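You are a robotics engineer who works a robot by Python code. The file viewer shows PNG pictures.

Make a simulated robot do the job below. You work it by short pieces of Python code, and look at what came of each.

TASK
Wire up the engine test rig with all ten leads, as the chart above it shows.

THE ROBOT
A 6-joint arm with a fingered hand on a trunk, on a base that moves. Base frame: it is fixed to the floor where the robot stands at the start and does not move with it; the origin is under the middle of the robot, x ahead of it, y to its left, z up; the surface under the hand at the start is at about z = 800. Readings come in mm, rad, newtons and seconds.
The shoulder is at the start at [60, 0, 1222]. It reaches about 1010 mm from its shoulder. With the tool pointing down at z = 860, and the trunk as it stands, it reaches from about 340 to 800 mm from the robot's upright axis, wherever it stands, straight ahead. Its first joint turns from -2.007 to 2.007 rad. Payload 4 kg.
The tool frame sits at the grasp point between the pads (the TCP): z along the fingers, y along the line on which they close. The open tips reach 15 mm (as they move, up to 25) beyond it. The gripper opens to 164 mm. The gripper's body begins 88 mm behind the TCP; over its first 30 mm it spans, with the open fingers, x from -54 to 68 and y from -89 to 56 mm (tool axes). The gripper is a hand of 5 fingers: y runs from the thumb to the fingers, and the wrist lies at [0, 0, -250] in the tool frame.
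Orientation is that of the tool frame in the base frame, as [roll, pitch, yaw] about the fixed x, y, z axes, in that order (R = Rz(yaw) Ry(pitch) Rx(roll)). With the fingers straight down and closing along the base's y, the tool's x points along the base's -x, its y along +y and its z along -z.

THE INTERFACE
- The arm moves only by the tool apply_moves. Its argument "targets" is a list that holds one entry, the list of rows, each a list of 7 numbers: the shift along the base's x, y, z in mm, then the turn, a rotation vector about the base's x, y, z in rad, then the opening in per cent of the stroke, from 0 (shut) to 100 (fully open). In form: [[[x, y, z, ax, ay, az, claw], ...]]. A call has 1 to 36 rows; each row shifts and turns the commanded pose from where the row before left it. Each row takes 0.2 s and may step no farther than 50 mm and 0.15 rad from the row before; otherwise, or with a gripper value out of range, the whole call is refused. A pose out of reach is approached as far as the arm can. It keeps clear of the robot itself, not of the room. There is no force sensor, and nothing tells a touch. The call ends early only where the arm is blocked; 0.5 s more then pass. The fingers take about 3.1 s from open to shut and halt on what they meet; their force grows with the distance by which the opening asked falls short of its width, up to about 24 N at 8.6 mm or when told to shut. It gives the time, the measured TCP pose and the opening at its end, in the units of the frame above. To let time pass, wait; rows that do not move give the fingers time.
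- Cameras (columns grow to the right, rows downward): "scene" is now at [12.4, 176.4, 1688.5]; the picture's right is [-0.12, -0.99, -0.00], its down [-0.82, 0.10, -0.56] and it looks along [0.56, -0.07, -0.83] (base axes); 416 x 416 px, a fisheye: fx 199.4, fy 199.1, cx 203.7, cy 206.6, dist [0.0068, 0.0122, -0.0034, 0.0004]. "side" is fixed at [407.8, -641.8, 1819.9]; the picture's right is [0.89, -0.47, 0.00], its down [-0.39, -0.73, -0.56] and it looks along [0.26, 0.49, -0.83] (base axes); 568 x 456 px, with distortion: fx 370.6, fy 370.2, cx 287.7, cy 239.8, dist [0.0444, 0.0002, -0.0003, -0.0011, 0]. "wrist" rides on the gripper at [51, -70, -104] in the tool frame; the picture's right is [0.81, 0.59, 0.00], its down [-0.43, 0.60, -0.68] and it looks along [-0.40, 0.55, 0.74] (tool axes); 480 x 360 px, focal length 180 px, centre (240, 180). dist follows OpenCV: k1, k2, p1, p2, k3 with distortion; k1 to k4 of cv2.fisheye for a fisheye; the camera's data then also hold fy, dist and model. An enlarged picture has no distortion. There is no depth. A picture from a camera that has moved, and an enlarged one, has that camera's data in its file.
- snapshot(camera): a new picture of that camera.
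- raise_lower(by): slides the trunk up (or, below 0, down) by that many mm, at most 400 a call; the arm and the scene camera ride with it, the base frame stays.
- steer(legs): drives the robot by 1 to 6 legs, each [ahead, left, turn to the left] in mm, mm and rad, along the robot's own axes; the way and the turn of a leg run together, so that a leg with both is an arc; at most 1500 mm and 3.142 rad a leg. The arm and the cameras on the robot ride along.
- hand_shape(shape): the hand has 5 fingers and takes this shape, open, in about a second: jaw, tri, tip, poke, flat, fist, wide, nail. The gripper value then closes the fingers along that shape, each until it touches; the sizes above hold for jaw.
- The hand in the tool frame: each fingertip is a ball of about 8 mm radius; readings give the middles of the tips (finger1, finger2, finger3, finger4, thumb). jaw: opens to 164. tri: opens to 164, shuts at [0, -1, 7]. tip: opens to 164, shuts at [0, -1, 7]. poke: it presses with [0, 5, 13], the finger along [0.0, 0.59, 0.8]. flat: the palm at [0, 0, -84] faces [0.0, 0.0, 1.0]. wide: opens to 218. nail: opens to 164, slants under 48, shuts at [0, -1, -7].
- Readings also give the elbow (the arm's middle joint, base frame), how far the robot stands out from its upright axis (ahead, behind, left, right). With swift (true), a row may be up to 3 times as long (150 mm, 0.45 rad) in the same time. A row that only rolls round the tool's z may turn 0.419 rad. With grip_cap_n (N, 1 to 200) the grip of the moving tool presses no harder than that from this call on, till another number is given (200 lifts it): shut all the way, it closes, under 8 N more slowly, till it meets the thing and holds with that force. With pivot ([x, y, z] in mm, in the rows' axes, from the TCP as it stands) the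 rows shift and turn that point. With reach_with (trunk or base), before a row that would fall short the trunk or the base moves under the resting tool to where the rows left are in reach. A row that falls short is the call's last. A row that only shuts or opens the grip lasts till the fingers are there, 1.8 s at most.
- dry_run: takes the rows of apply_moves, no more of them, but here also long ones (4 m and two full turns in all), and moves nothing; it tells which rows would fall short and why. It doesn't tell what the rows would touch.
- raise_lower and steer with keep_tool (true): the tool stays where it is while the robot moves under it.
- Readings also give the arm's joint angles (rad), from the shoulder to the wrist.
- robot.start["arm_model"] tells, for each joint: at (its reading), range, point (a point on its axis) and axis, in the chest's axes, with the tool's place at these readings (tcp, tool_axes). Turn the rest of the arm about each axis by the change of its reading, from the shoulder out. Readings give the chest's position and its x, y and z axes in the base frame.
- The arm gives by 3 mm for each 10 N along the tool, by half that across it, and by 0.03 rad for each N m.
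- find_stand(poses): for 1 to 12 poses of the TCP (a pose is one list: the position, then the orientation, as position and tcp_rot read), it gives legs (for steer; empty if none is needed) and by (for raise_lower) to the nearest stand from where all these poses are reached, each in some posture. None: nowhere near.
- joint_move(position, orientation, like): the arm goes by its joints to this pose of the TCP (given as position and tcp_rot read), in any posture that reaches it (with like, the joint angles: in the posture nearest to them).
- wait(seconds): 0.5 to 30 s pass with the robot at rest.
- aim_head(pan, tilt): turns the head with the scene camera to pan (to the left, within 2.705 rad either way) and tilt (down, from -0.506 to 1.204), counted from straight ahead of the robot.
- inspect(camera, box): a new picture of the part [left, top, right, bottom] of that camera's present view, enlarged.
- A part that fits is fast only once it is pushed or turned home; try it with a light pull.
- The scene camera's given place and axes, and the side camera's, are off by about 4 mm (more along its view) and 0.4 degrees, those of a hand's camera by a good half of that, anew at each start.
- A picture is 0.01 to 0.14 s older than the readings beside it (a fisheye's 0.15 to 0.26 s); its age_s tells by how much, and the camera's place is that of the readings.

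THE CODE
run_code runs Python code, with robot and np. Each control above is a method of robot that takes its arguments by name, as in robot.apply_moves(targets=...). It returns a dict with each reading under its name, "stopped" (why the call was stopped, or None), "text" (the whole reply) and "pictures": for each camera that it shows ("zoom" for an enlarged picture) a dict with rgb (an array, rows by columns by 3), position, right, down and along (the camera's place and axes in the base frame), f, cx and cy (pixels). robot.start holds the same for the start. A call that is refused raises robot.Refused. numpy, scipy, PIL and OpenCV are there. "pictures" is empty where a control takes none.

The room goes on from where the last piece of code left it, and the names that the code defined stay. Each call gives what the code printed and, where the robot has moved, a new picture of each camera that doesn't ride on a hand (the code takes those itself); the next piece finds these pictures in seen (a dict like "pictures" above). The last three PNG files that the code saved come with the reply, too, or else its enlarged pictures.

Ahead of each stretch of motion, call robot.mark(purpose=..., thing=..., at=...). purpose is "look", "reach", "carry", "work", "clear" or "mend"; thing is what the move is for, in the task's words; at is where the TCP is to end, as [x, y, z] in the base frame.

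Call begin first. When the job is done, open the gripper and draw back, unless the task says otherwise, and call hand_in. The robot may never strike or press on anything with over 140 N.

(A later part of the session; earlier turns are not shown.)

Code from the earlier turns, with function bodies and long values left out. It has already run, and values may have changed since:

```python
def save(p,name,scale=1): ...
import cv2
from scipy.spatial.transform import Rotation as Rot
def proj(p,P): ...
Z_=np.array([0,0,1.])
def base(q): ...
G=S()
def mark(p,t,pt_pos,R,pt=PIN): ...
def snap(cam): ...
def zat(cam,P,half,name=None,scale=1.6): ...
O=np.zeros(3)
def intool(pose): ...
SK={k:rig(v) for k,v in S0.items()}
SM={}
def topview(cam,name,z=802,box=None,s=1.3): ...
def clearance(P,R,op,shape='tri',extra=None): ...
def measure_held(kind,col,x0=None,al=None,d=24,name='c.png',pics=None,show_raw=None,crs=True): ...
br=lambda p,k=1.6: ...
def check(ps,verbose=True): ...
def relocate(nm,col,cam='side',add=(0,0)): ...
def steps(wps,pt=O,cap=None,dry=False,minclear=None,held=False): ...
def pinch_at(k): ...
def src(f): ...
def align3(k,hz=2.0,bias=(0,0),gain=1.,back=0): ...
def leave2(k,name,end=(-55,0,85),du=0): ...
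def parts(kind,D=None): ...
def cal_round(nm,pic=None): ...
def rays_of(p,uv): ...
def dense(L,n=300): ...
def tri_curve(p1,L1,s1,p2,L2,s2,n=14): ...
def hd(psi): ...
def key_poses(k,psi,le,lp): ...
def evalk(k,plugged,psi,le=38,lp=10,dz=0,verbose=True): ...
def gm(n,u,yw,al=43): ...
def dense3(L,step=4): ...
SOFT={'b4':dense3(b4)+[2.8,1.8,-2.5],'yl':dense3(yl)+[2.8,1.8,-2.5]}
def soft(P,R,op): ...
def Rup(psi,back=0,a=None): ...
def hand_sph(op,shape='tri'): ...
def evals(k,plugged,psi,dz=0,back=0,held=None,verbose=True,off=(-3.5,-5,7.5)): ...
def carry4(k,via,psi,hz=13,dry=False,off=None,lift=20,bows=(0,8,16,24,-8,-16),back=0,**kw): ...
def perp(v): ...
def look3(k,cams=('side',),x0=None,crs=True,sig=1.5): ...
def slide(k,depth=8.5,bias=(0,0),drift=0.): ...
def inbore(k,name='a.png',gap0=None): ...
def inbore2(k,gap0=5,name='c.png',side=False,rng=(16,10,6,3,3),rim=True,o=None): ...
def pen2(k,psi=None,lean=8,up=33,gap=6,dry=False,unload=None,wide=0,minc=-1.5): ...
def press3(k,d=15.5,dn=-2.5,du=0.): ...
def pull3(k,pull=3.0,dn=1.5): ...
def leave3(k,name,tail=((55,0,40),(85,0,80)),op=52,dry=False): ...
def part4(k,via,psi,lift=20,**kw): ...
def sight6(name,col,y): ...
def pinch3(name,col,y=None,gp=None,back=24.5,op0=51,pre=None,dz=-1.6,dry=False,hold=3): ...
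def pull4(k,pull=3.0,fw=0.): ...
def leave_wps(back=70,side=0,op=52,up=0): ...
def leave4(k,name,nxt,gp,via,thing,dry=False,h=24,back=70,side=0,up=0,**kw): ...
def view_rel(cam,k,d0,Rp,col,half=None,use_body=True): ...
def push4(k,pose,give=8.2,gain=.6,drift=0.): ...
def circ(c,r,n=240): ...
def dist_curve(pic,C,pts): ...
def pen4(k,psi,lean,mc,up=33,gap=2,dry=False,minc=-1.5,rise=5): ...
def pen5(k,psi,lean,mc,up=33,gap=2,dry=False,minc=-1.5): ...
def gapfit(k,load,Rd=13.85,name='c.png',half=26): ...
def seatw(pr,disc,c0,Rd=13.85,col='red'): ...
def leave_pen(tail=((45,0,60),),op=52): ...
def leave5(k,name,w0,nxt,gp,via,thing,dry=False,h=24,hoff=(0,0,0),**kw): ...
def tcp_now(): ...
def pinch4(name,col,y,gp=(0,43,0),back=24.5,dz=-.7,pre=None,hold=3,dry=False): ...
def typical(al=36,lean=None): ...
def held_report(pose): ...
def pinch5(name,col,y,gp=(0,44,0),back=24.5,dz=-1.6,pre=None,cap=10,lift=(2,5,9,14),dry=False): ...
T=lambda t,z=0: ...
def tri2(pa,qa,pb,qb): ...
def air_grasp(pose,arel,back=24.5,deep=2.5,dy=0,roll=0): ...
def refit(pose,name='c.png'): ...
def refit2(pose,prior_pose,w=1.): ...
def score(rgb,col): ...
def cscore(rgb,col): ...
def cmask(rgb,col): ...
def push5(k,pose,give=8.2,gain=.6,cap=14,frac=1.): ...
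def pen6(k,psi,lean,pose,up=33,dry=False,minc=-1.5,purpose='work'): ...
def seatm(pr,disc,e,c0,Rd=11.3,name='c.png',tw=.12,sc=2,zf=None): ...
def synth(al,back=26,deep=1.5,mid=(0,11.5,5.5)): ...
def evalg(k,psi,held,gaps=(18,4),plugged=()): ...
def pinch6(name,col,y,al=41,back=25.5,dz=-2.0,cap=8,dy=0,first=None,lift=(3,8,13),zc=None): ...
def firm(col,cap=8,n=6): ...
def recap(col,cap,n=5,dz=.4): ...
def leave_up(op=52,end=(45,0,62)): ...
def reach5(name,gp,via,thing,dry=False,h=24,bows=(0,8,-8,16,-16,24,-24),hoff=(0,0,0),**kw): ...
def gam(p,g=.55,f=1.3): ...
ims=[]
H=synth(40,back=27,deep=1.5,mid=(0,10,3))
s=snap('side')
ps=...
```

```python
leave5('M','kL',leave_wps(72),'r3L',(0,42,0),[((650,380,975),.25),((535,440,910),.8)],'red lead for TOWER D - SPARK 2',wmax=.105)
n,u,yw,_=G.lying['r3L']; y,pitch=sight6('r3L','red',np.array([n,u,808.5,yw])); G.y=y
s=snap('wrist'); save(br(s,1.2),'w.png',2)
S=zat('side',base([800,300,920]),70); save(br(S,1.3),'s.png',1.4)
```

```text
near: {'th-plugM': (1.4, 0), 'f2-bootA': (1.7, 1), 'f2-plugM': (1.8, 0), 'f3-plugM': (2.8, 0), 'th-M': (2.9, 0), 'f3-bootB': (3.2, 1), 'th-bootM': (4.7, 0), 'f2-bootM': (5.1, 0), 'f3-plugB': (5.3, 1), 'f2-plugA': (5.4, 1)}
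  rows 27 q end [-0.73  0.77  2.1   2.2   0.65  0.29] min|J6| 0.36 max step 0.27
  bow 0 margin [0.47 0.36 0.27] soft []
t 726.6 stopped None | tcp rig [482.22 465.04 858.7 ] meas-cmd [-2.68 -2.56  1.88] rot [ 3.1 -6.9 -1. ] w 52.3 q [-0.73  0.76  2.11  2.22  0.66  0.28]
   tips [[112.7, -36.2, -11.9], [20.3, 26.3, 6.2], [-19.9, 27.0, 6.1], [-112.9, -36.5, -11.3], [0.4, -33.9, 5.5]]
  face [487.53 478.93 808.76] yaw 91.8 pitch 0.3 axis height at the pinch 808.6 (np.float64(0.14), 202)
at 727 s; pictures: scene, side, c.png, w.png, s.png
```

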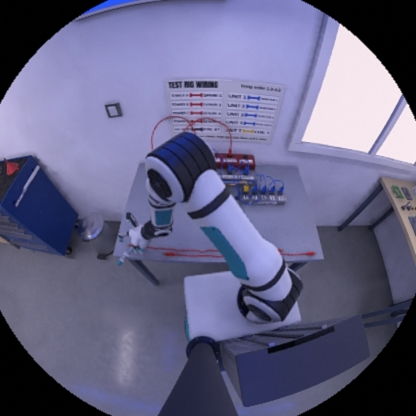

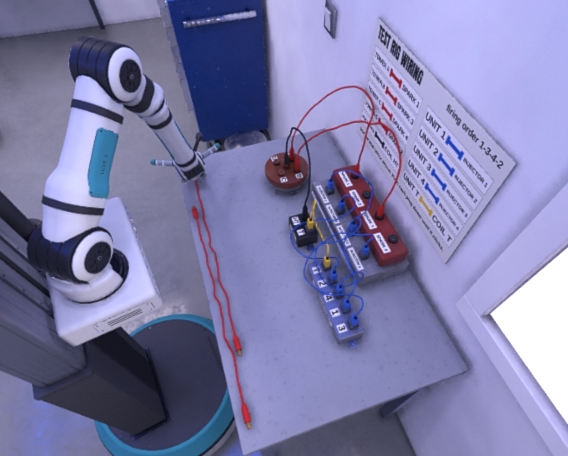

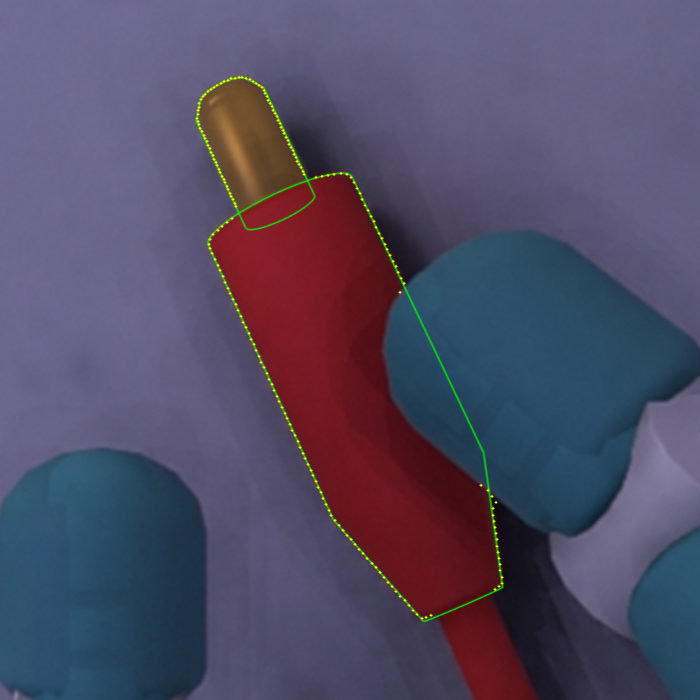

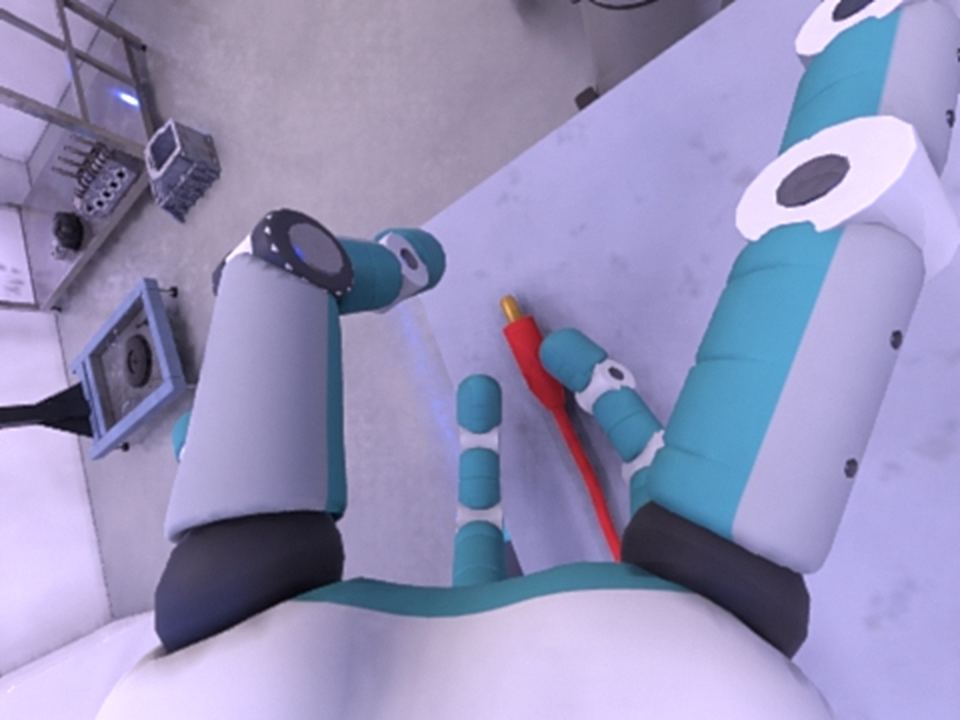

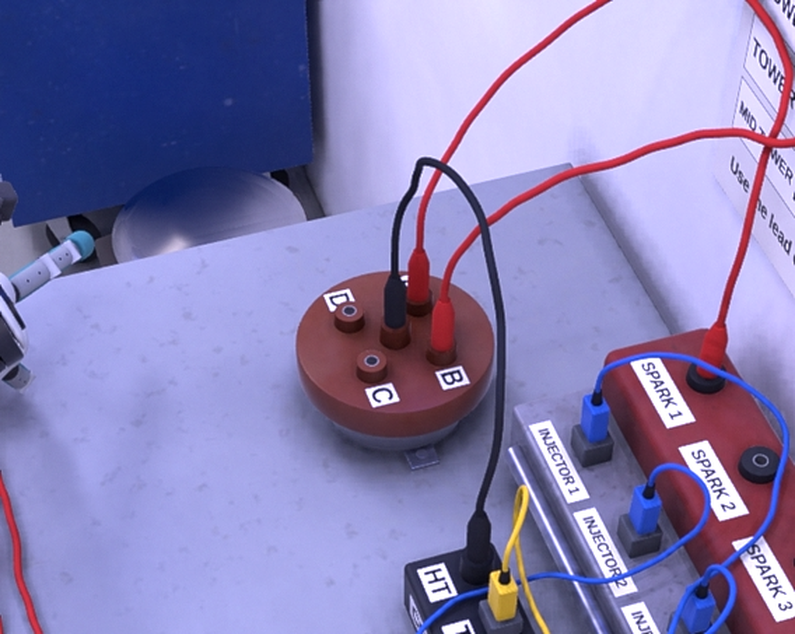

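```python
def grip_state(pose):
    t=intool(pose); mid=(G.tips[1]+G.tips[2])/2; q=(mid-t[0])@t[1]; th=(G.tips[4]-t[0])@t[1]; return -q[2],q[0],q[1],th[2]-q[2]
def grab(name,col,y,dest,al=42,back=25.5,dz=-2.0,cap=13,**kw):
    pose=pinch6(name,col,y,al=al,back=back,dz=dz,cap=8,**kw); b,x,o,d=grip_state(pose)
    if not(23<b<30 and abs(x)<2 and 0<o<6 and 28<G.hx[3]<50 and abs(G.hx[4])<5 and G.fitres[0]<.6): print('  CHECK GRIP'); return pose
    mark('carry',G.thing,base(SK[dest])+[0,0,25],G.cR,O); return recap(col,cap,n=6,dz=1.5)
pose=grab('r3L','red',y,'D')
```

```text
near: {'f3-table': (-2.4, 4), 'f2-table': (-2.4, 4)}
t 734.1 stopped None | tcp rig [485.36 460.47 840.5 ] meas-cmd [-2.72 -0.76  1.63] rot [ 3.1 -7.9  1.9] w 30.7 q [-0.72  0.81  2.1   2.24  0.68  0.24]
   tips [[88.9, -28.7, 4.8], [14.2, 15.2, 4.6], [-14.0, 14.8, 4.7], [-89.5, -28.5, 5.4], [0.1, -15.0, 2.8]]
  held: face [ 1.09 -4.39 21.75] alpha,lean,roll [46.8   0.66 -0.02] | pinch behind face 25.8 off axis [-0.69  0.81 -0.  ] (np.float64(0.13), 237)
  face [488.63 480.38 827.64] tips in plug [array([ 13.4,   0.9, -25.9]), array([-14.8,   0.7, -25.8]), array([ -0.9, -21.1,  -5.2])]
t 735.7 stopped None | tcp rig [484.94 459.9  849.5 ] meas-cmd [-3.13 -1.33  1.63] rot [ 3.1 -7.9  1.9] w 28.4 q [-0.72  0.79  2.11  2.23  0.67  0.26]
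   tips [[88.9, -28.7, 4.8], [13.9, 10.6, 3.5], [-14.2, 10.7, 3.4], [-89.5, -28.5, 5.4], [-0.2, -10.4, 0.0]]
  held: face [ 1.11 -9.   19.51] alpha,lean,roll [50.04  0.98 -0.18] | pinch behind face 25.4 off axis [-0.82  0.3  -0.  ] (np.float64(0.11), 253)
  face [488.56 481.8  841.57] tips in plug [array([ 13.2,   0.4, -25.1]), array([-14.9,   0.3, -25.7]), array([ -1.1, -15.9, -11.5])]
at 736 s; pictures: scene, side, a.png, c.png
```

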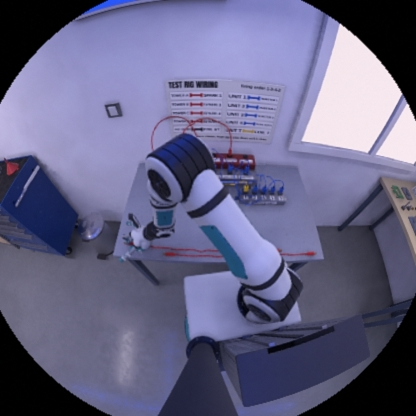

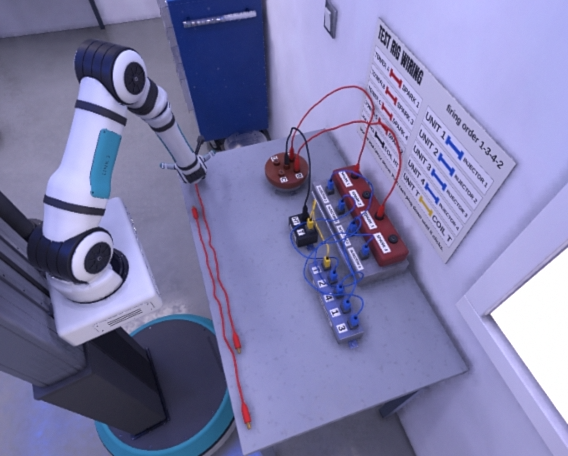

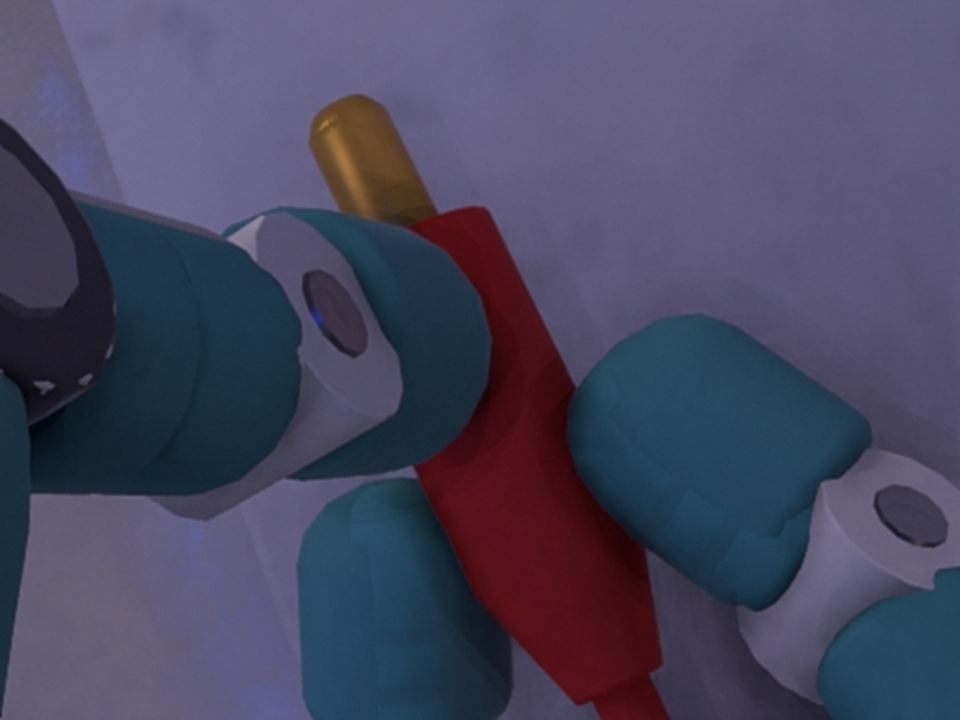

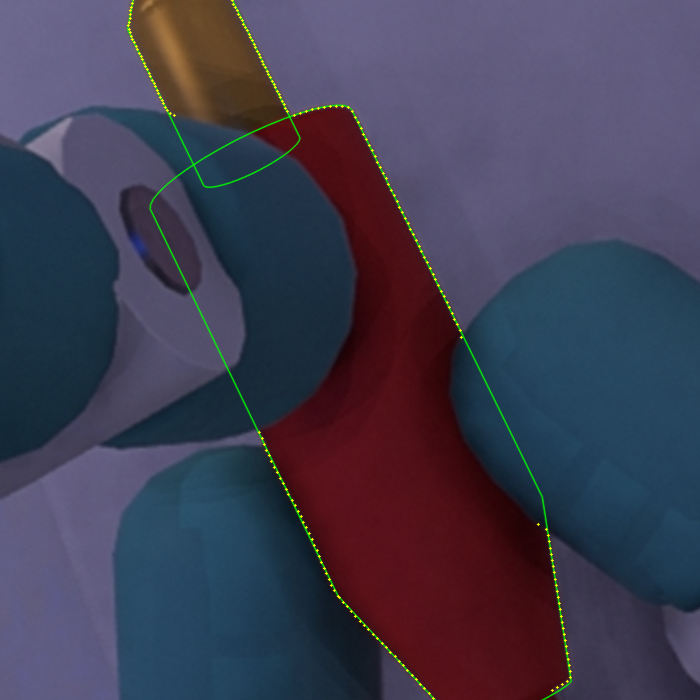

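```python
pose=measure_held('round','red',x0=G.hx); held_report(pose)
for psi in (-30,-20,-10,0): evalg('D',psi,G.held,gaps=(18,4,0))
via=[((535,465,915),.3),((650,415,955),.7),((760,366,935),1.)]
ps=carry4('D',via,-15,hz=13,off=(0.3,-3.6,7.5),lift=15,dry=True,wmax=.1)
print(np.round(G.qs,2))
```

```text
held: face [ 1.11 -9.02 19.47] alpha,lean,roll [50.1   1.   -0.16] | pinch behind face 25.4 off axis [-0.82  0.33 -0.  ] (np.float64(0.11), 247)
  face [488.57 481.78 841.61] tips in plug [array([ 13.2,   0.4, -25.1]), array([-14.9,   0.3, -25.7]), array([ -1.1, -15.8, -11.5])]
D psi -30 ['th-D 6'] margin 0.38 [-1.1   1.03  2.18] {}
D psi -20 ['th-D 6'] margin 0.52 [-1.26  0.88  2.21] {}
D psi -10 ['th-D 6'] margin 0.66 [-1.45  0.75  2.27] {}
D psi 0 ['f4-cap 5', 'th-D 6'] margin 0.64 [-1.7   0.63  2.36] {}
  bow -8 margin 0.46 min|J6| 0.41 step 0.32
  rows 24 q end [-0.75  0.87  1.58 -1.31  0.82  2.18] min|J6| 0.41 max step 0.32
  soft []
  not run
[[-0.72  0.74  2.1   2.14  0.61  0.32]
 [-0.73  0.68  2.09  1.98  0.52  0.45]
 [-0.72  0.62  2.07  1.72  0.45  0.65]
 [-0.72  0.59  2.03  1.41  0.41  0.89]
 [-0.71  0.57  1.99  1.09  0.41  1.14]
 [-0.71  0.56  1.94  0.8   0.44  1.36]
 [-0.71  0.55  1.9   0.57  0.48  1.51]
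 [-0.72  0.54  1.86  0.39  0.51  1.62]
 [-0.72  0.54  1.82  0.23  0.56  1.71]
 [-0.73  0.55  1.78  0.09  0.6   1.76]
 [-0.74  0.56  1.74 -0.03  0.65  1.8 ]
 [-0.74  0.57  1.7  -0.14  0.69  1.82]
 [-0.75  0.58  1.67 -0.24  0.73  1.83]
 [-0.76  0.6   1.64 -0.33  0.76  1.84]
 [-0.76  0.61  1.62 -0.43  0.78  1.85]
 [-0.77  0.63  1.62 -0.54  0.79  1.88]
 [-0.78  0.65  1.61 -0.66  0.8   1.92]
 [-0.79  0.67  1.61 -0.77  0.81  1.95]
 [-0.79  0.69  1.62 -0.89  0.82  1.99]
 [-0.79  0.71  1.62 -1.02  0.83  2.04]
 [-0.79  0.74  1.62 -1.14  0.84  2.08]
 [-0.78  0.78  1.62 -1.26  0.85  2.12]
 [-0.75  0.84  1.59 -1.3   0.83  2.15]
 [-0.75  0.87  1.58 -1.31  0.82  2.18]]
at 738 s; pictures: c.png
```

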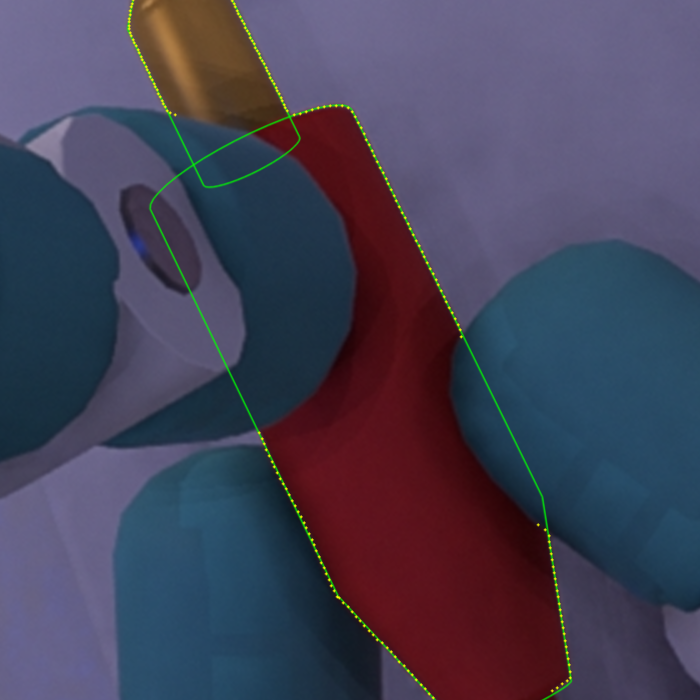

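```python
carry4('D',via,-15,hz=13,off=(0.3,-3.6,7.5),lift=15,wmax=.1)
G.col='red2'
look3('D'); held_report(G.pose)
s=snap('wrist'); save(br(s,1.3),'w.png',2)
```

```text
bow -8 margin 0.46 min|J6| 0.41 step 0.32
  rows 24 q end [-0.75  0.87  1.58 -1.31  0.82  2.18] min|J6| 0.41 max step 0.32
  soft []
  rows 24 q end [-0.75  0.87  1.58 -1.31  0.82  2.18] min|J6| 0.41 max step 0.32
t 743.4 stopped None | tcp rig [765.96 358.88 931.  ] meas-cmd [-3.43 -2.22  1.47] rot [1.9 1.3 4.6] w 16.6 q [-0.75  0.85  1.6  -1.32  0.82  2.19]
   tips [[88.9, -28.7, 4.8], [14.3, 8.6, 4.9], [-13.8, 6.3, 4.1], [-89.5, -28.5, 5.4], [0.3, -5.2, 0.0]]
  held: face [  5.16 -10.5   24.12] alpha,lean,roll [47.79 10.15 -0.05] | pinch behind face 26.9 off axis [-0.17 -2.48 -0.  ] (np.float64(0.21), 132)
   side moves it by [-0.87 -0.62] sigma [0.29 0.27] edges 33 0 rim 40
  wrist alone [3.34 4.69 9.67] rim 40 prior [3.81 4.37 9.44] | tip - hole [3.07 4.94 9.87] misfit 0.7 tilt n,u [4.44 8.37] off [ 1.9  -3.12  6.63]
  face [781.94 362.74 905.9 ] tips in plug [array([ 13.8,  -1.4, -25. ]), array([-14.1,  -3.6, -28.8]), array([ -1.2, -14.3, -20.7])]
at 744 s; pictures: scene, side, c.png, a.png, w.png
```

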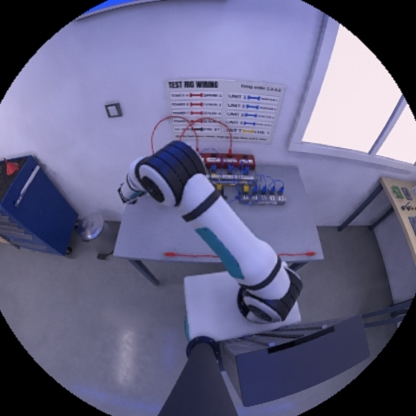

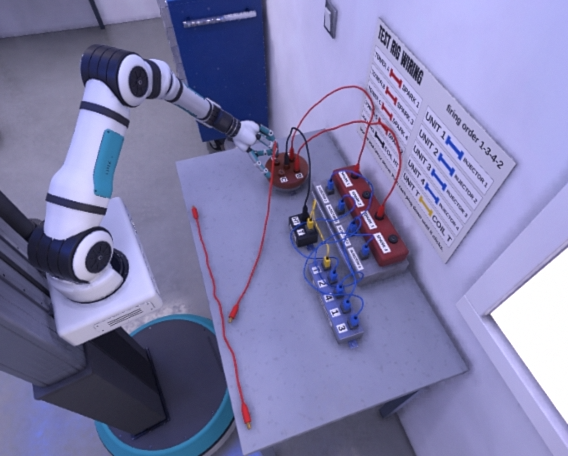

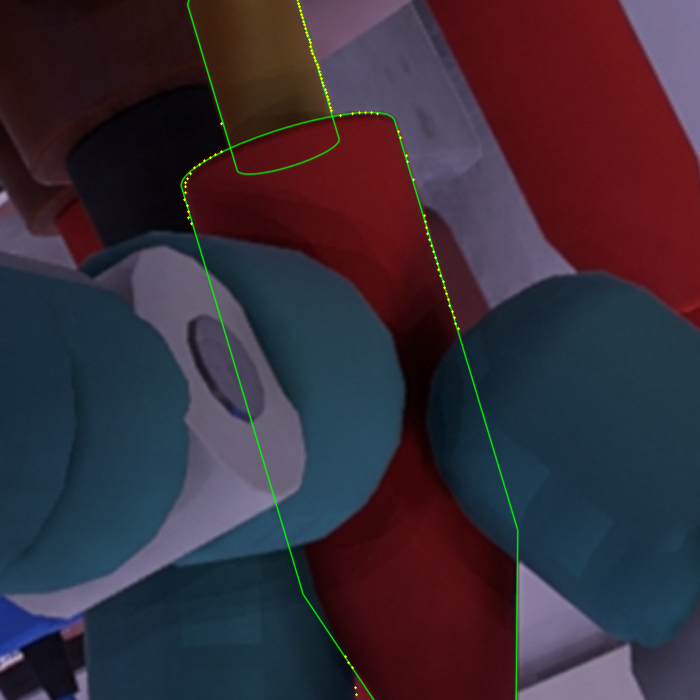

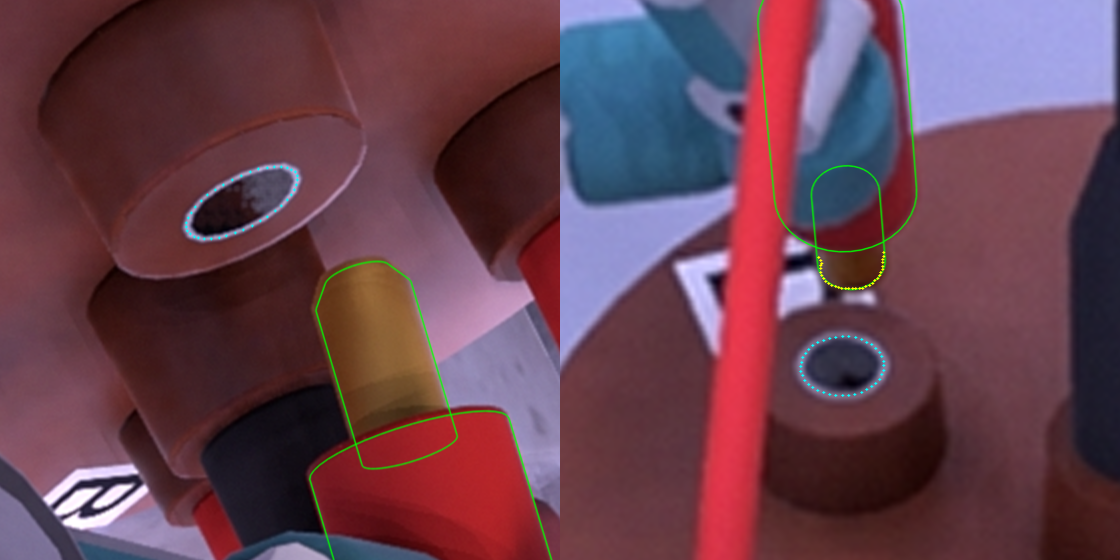

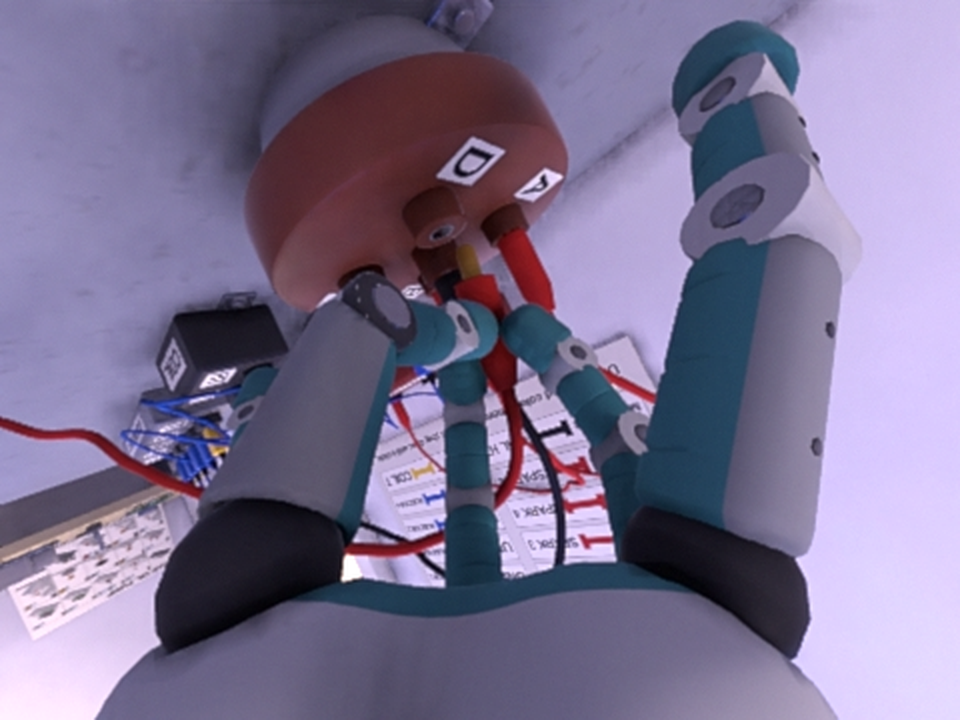

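```python
Rw=G.R@G.held[1]; w=np.cross(Rw[:,2],-Z_); Rn=Rot.from_rotvec(w*.9).as_matrix()@G.cR
for g in (18,4,0):
    P=base(SK['D']+[0,0,g])-Rn@G.held[0]; print(g,['%s-%s %.0f'%(*a,b) for a,b in sorted(clearance(P,Rn,17).items(),key=lambda a:a[1])[:4]])
align3('D',hz=3,gain=.9)
look3('D',crs=False); held_report(G.pose)
```

```text
18 ['f3-plugM 22', 'f3-bootM 24']
4 ['th-D 16', 'f3-plugM 20', 'f2-D 22', 'th-cap 23']
0 ['th-D 12', 'f2-D 18', 'th-cap 19', 'f3-plugM 20']
t 745.1 stopped None | tcp rig [765.66 358.83 923.2 ] meas-cmd [-3.36 -2.41 -0.49] rot [-1.   4.4  3. ] w 14.3 q [-0.76  0.9   1.5  -1.18  0.9   1.95]
   tips [[88.9, -28.7, 4.8], [13.8, 6.6, 5.3], [-12.5, 6.3, 4.6], [-89.5, -28.5, 5.4], [-0.2, -3.0, -0.1]]
  held: face [  5.15 -10.73  24.68] alpha,lean,roll [47.62  9.79 -0.01] | pinch behind face 26.4 off axis [-0.01 -2.99 -0.  ] (np.float64(0.23), 164)
   side moves it by [1.47 0.62] sigma [0.28 0.27] edges 42 0 rim 27
  wrist alone [-2.01  0.66  1.83] rim 31 prior [-0.91 -0.13  1.36] | tip - hole [ 0.31 -0.95  0.89] misfit 1.0 tilt n,u [0.4  0.31] off [ 1.74 -2.57  8.18]
  face [780.06 359.48 898.67] tips in plug [array([ 12.9,  -2.6, -24. ]), array([-12.9,  -3.4, -28.7]), array([ -1.5, -13.1, -23. ])]
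at 745 s; pictures: scene, side, c.png, a.png
```

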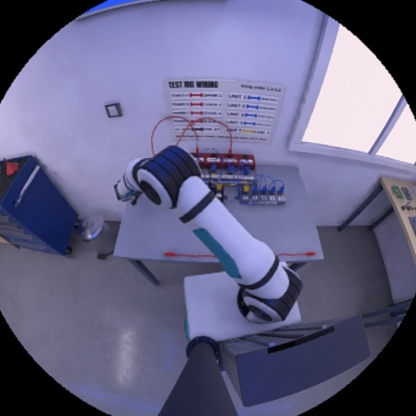

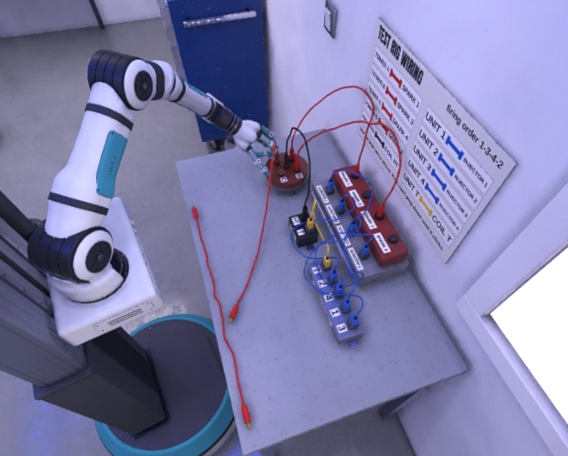

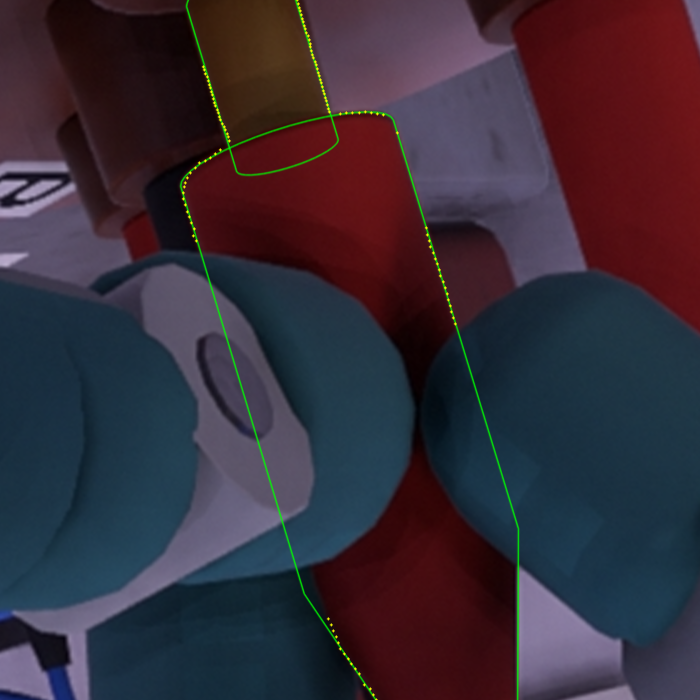

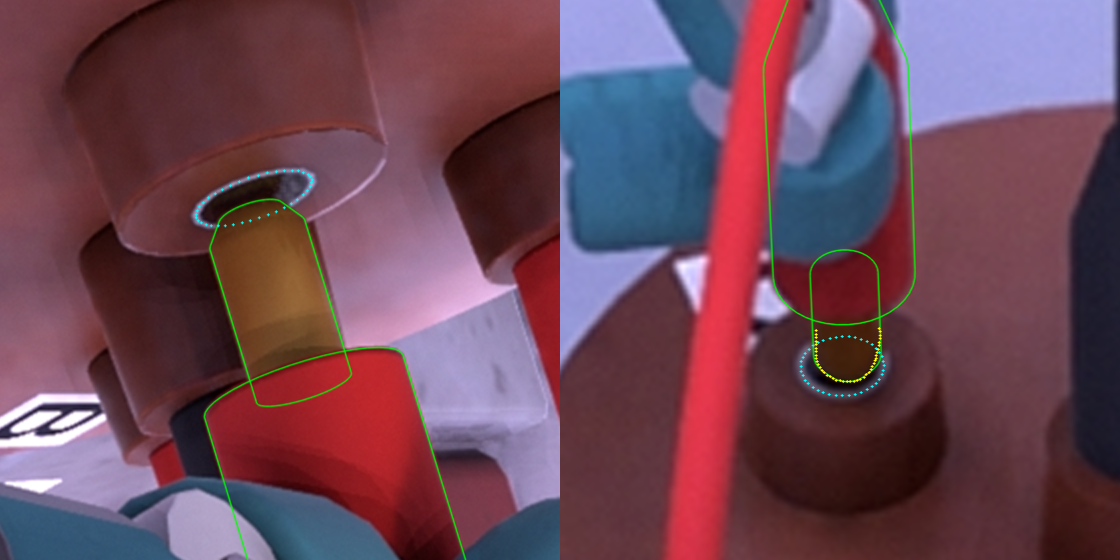

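```python
slide('D',5.5,bias=(-.4,-.2),drift=0.); print(G.mc0)
pose=inbore('D'); held_report(pose)
S=zat('side',base(SM['D']+[0,0,8]),16); save(br(S,1.7),'s.png',1.3)
```

```text
t 745.8 stopped None | tcp rig [764.46 360.67 917.4 ] meas-cmd [-3.85 -1.32  0.11] rot [-1.   4.4  3. ] w 14.3 q [-0.76  0.92  1.49 -1.18  0.9   1.96]
   tips [[88.9, -28.7, 4.8], [13.7, 7.9, 4.5], [-12.5, 6.3, 4.6], [-89.5, -28.5, 5.4], [-0.2, -3.0, -0.1]]
  down 5.8 load -0.4
0.4915846069615668
  held: face [  4.55 -10.1   25.22] alpha,lean,roll [46.29  8.35 -0.08] | pinch behind face 27.0 off axis [-0.02 -3.05  0.  ] (np.float64(0.2), 130)
  load -0.4 gap about 9.1 face-hole [ 0.15 -1.04] tilt n,u [ 1.31 -1.42] meas-cmd [-3.85 -1.32  0.11]
  face [780.01 359.46 892.48] tips in plug [array([ 13. ,  -2.5, -25.7]), array([-13.1,  -3.6, -28.3]), array([ -1.4, -13.4, -23.1])]
at 746 s; pictures: scene, side, c.png, a.png, s.png
```

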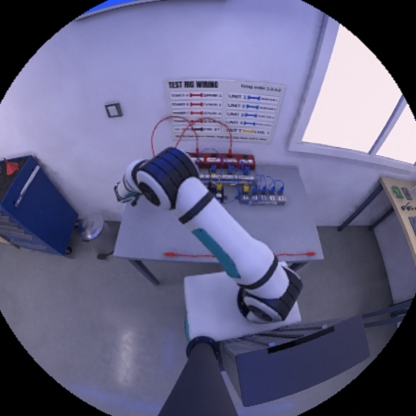

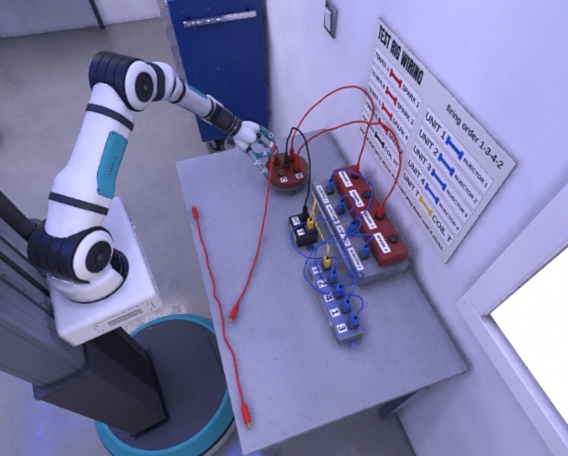

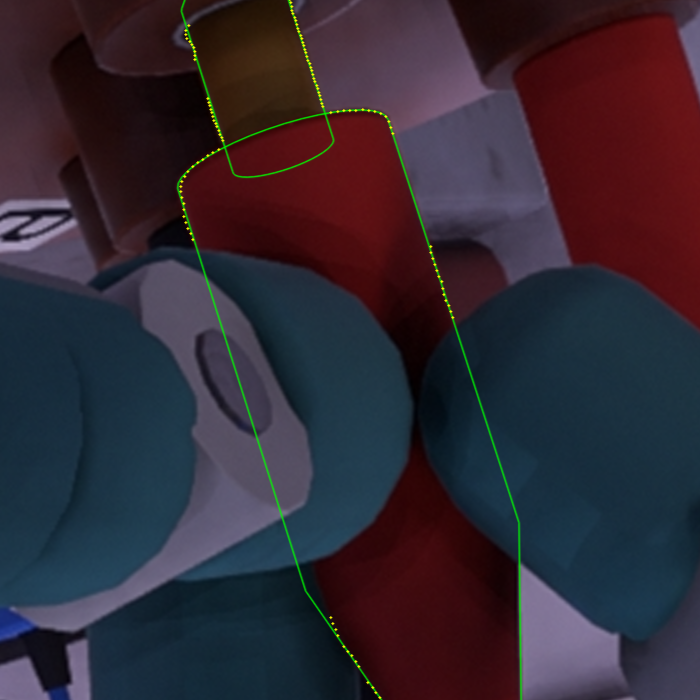

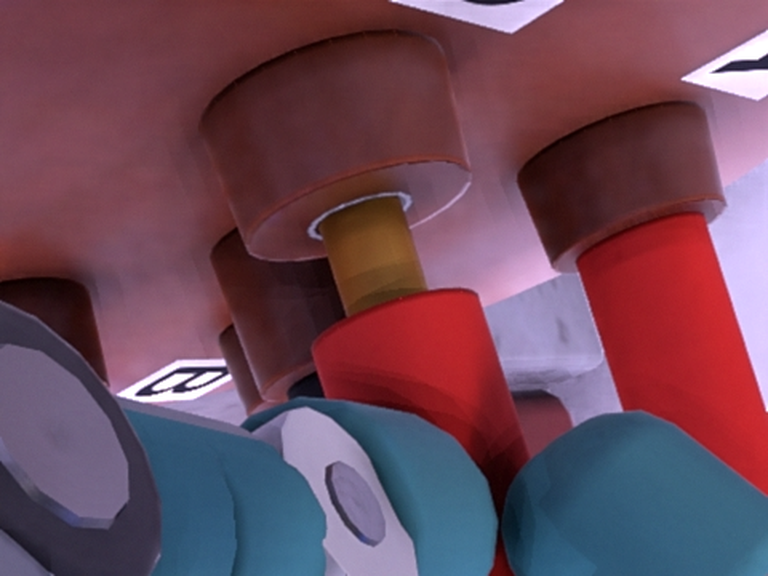

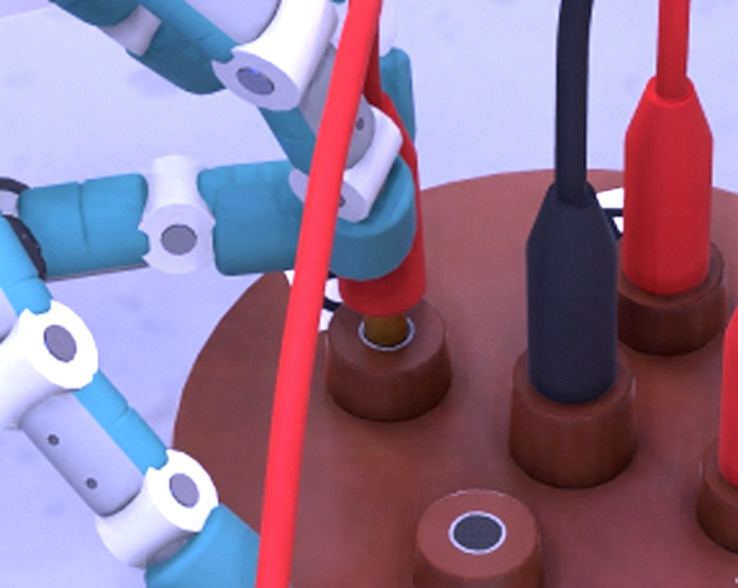

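```python
G.hole[2]-=.7
p=G.cP; R=G.cR; z0=G.P[2]; mark('work',G.thing,G.cP-[0,0,10],G.cR,O)
steps([(p+base(d),R,3) for d in [(.2,-.2,-2.5),(.4,-.4,-5),(.5,-.5,-7),(.5,-.5,-8.5)]],pt=O,cap=18); print('went down',z0-G.P[2])
pose=inbore('D'); held_report(pose)
S=zat('side',base(SM['D']+[0,0,8]),16); save(br(S,1.7),'s.png',1.3)
```

```text
t 746.9 stopped None | tcp rig [765.44 360.92 912.5 ] meas-cmd [-3.38 -0.57  3.71] rot [0.2 1.  3.5] w 13.3 q [-0.76  0.93  1.49 -1.19  0.9   1.97]
   tips [[88.9, -28.7, 4.8], [13.2, 7.8, 6.1], [-12.2, 5.1, 3.5], [-89.5, -28.5, 5.4], [-0.1, -0.5, -0.2]]
went down 4.899999999999977
  held: face [ 4.22 -9.48 24.89] alpha,lean,roll [48.6   8.34  0.07] | pinch behind face 25.5 off axis [-0.02 -4.53  0.  ] (np.float64(0.13), 94)
  load 3.2 gap about 5.7 face-hole [ 0.84 -1.76] tilt n,u [-0.71 -0.79] meas-cmd [-3.38 -0.57  3.71]
  face [780.7  358.74 884.74] tips in plug [array([ 12.6,  -2.7, -23.8]), array([-12.6,  -6.4, -27.2]), array([ -0.9, -12.9, -23.7])]
at 747 s; pictures: scene, side, c.png, a.png, s.png
```

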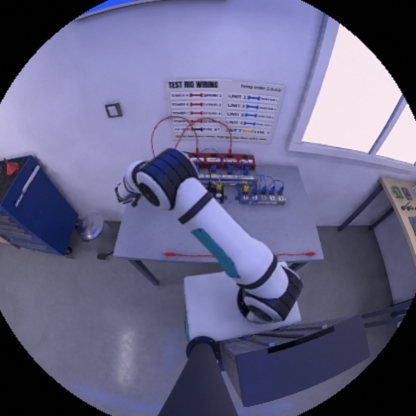

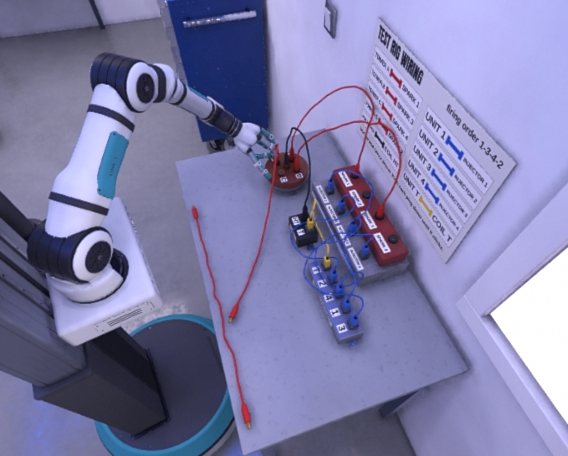

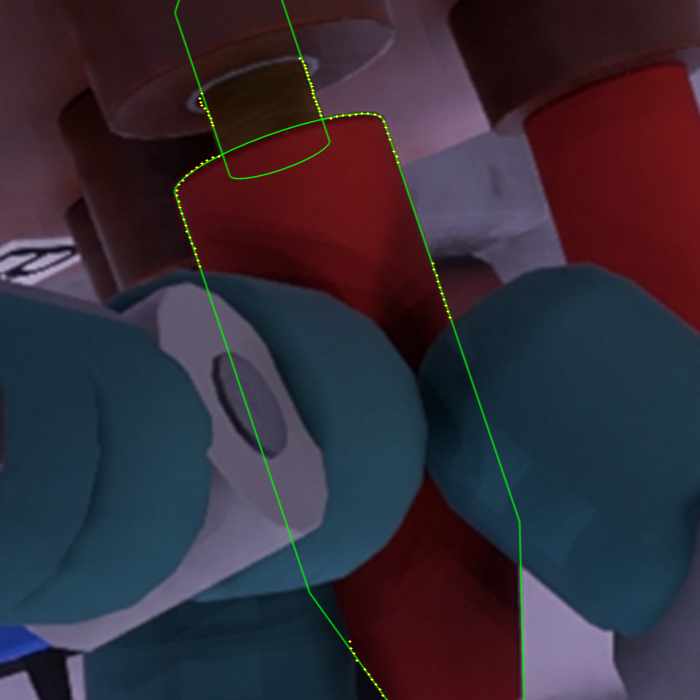

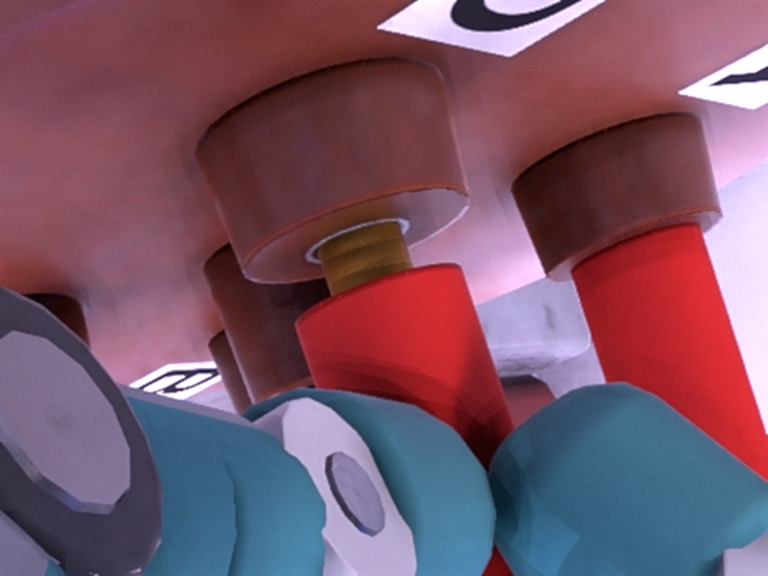

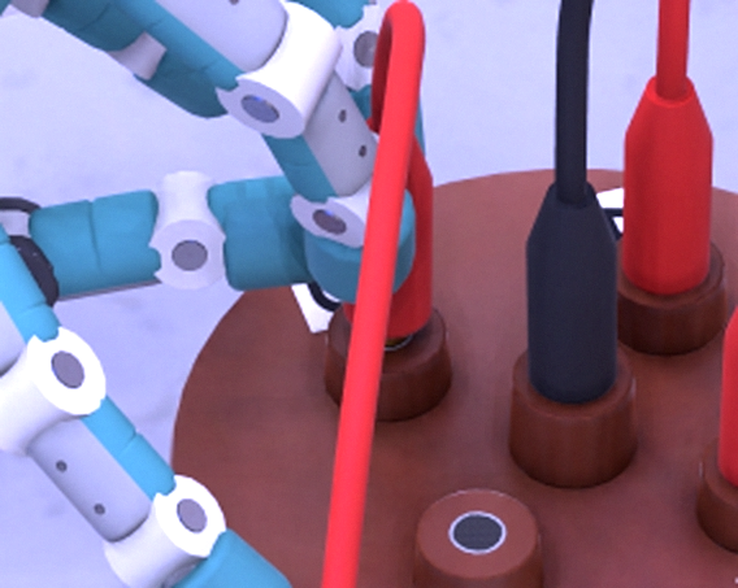

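```python
pose=push4('D',pose,give=8.0,gain=.3); held_report(pose)
S=zat('side',base(SM['D']+[0,0,8]),16); save(br(S,1.7),'s.png',1.3)
```

```text
t 748.0 stopped None | tcp rig [765.26 361.4  905.  ] meas-cmd [-3.46  0.01  6.67] rot [ 0.9 -4.2  4.3] w 14.0 q [-0.76  0.95  1.48 -1.2   0.9   1.99]
   tips [[88.9, -28.7, 4.8], [12.4, 8.4, 6.0], [-13.0, 4.1, 3.3], [-89.5, -28.5, 5.4], [0.3, 0.8, -2.8]]
  asked 10.5 went down 7.5
  held: face [ 2.66 -7.83 24.27] alpha,lean,roll [47.34  9.09  0.02] | pinch behind face 23.8 off axis [ 0.81 -4.89  0.  ] (np.float64(0.15), 63)
  load 6.2 gap about 0.1 face-hole [ 1.18 -3.22] tilt n,u [ 0.99 -0.33] meas-cmd [-3.46  0.01  6.67]
  face [781.04 357.28 876.21] tips in plug [array([ 13.5,  -2.4, -22.5]), array([-11.8,  -7.3, -25.2]), array([  1.6, -14.1, -24.8])]
at 748 s; pictures: scene, side, c.png, a.png, s.png
```

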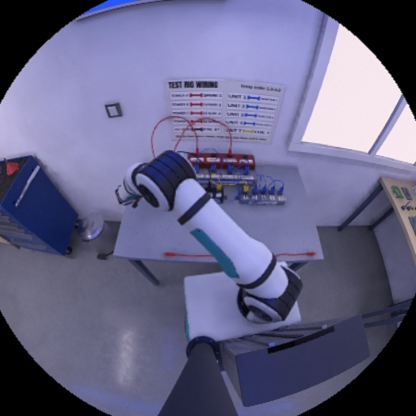

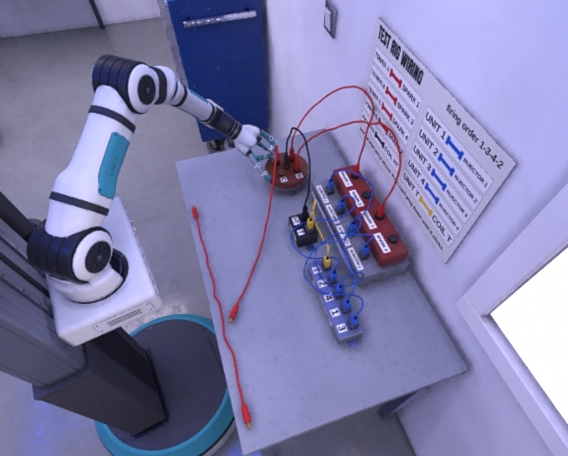

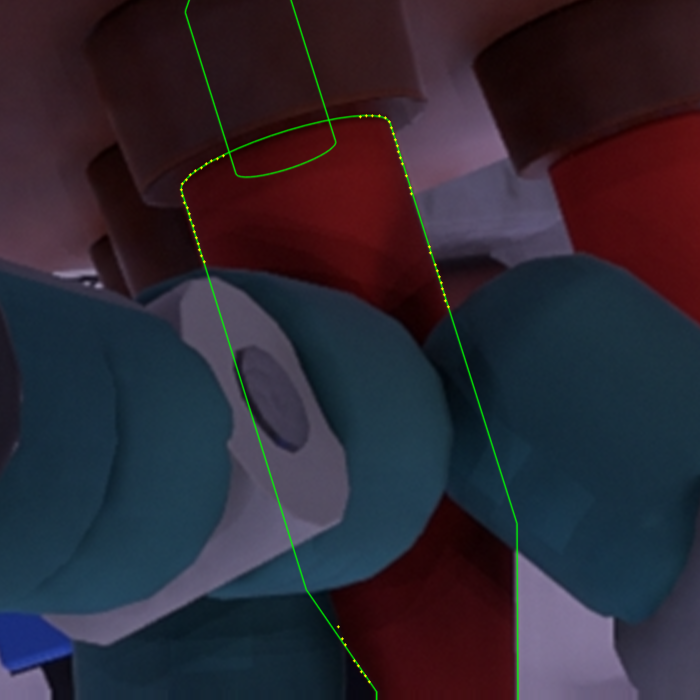

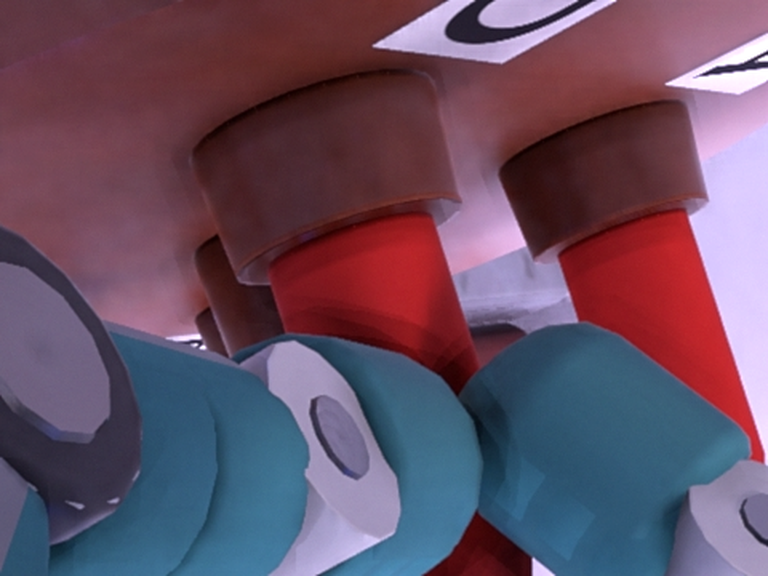

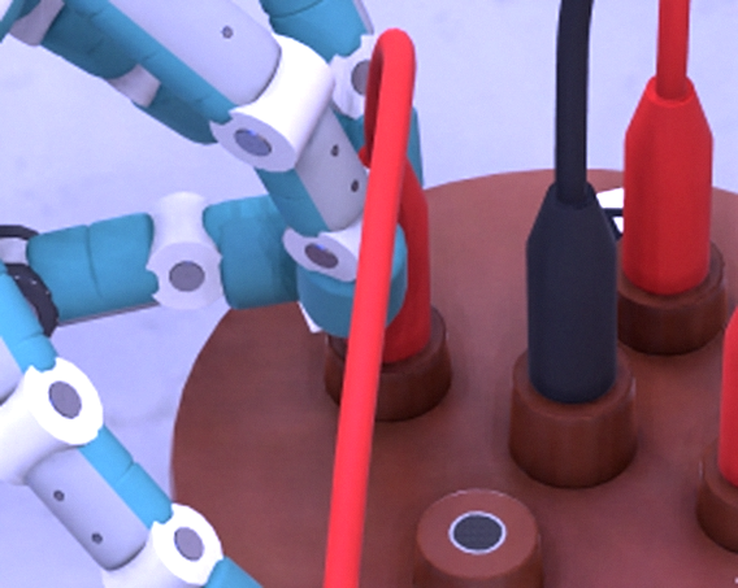

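```python
mark('work',G.thing,G.cP+[0,0,7],G.cR,O)
pull4('D',pull=3.0)
tl=topview('side','w.png',z=806)
```

```text
t 748.9 stopped None | tcp rig [765.03 360.96 905.9 ] meas-cmd [-3.7  -0.43 -1.61] rot [-0.3  7.3  4.5] w 12.9 q [-0.76  0.94  1.49 -1.19  0.89  1.97]
   tips [[88.9, -28.7, 4.8], [12.4, 7.9, 4.9], [-12.5, 2.0, 3.7], [-89.5, -28.5, 5.4], [-0.4, -1.0, -1.5]]
  came up 0.9, pull 2.1
  held: face [ 3.14 -9.31 25.53] alpha,lean,roll [48.63 10.76 -0.05] | pinch behind face 24.9 off axis [ 1.49 -6.51 -0.  ] (np.float64(0.14), 74)
  load -2.1 gap about -1.1 face-hole [ 0.9  -3.08] tilt n,u [-0.48  1.53] meas-cmd [-3.7  -0.43 -1.61]
at 749 s; pictures: scene, side, a.png, s.png, w.png
```

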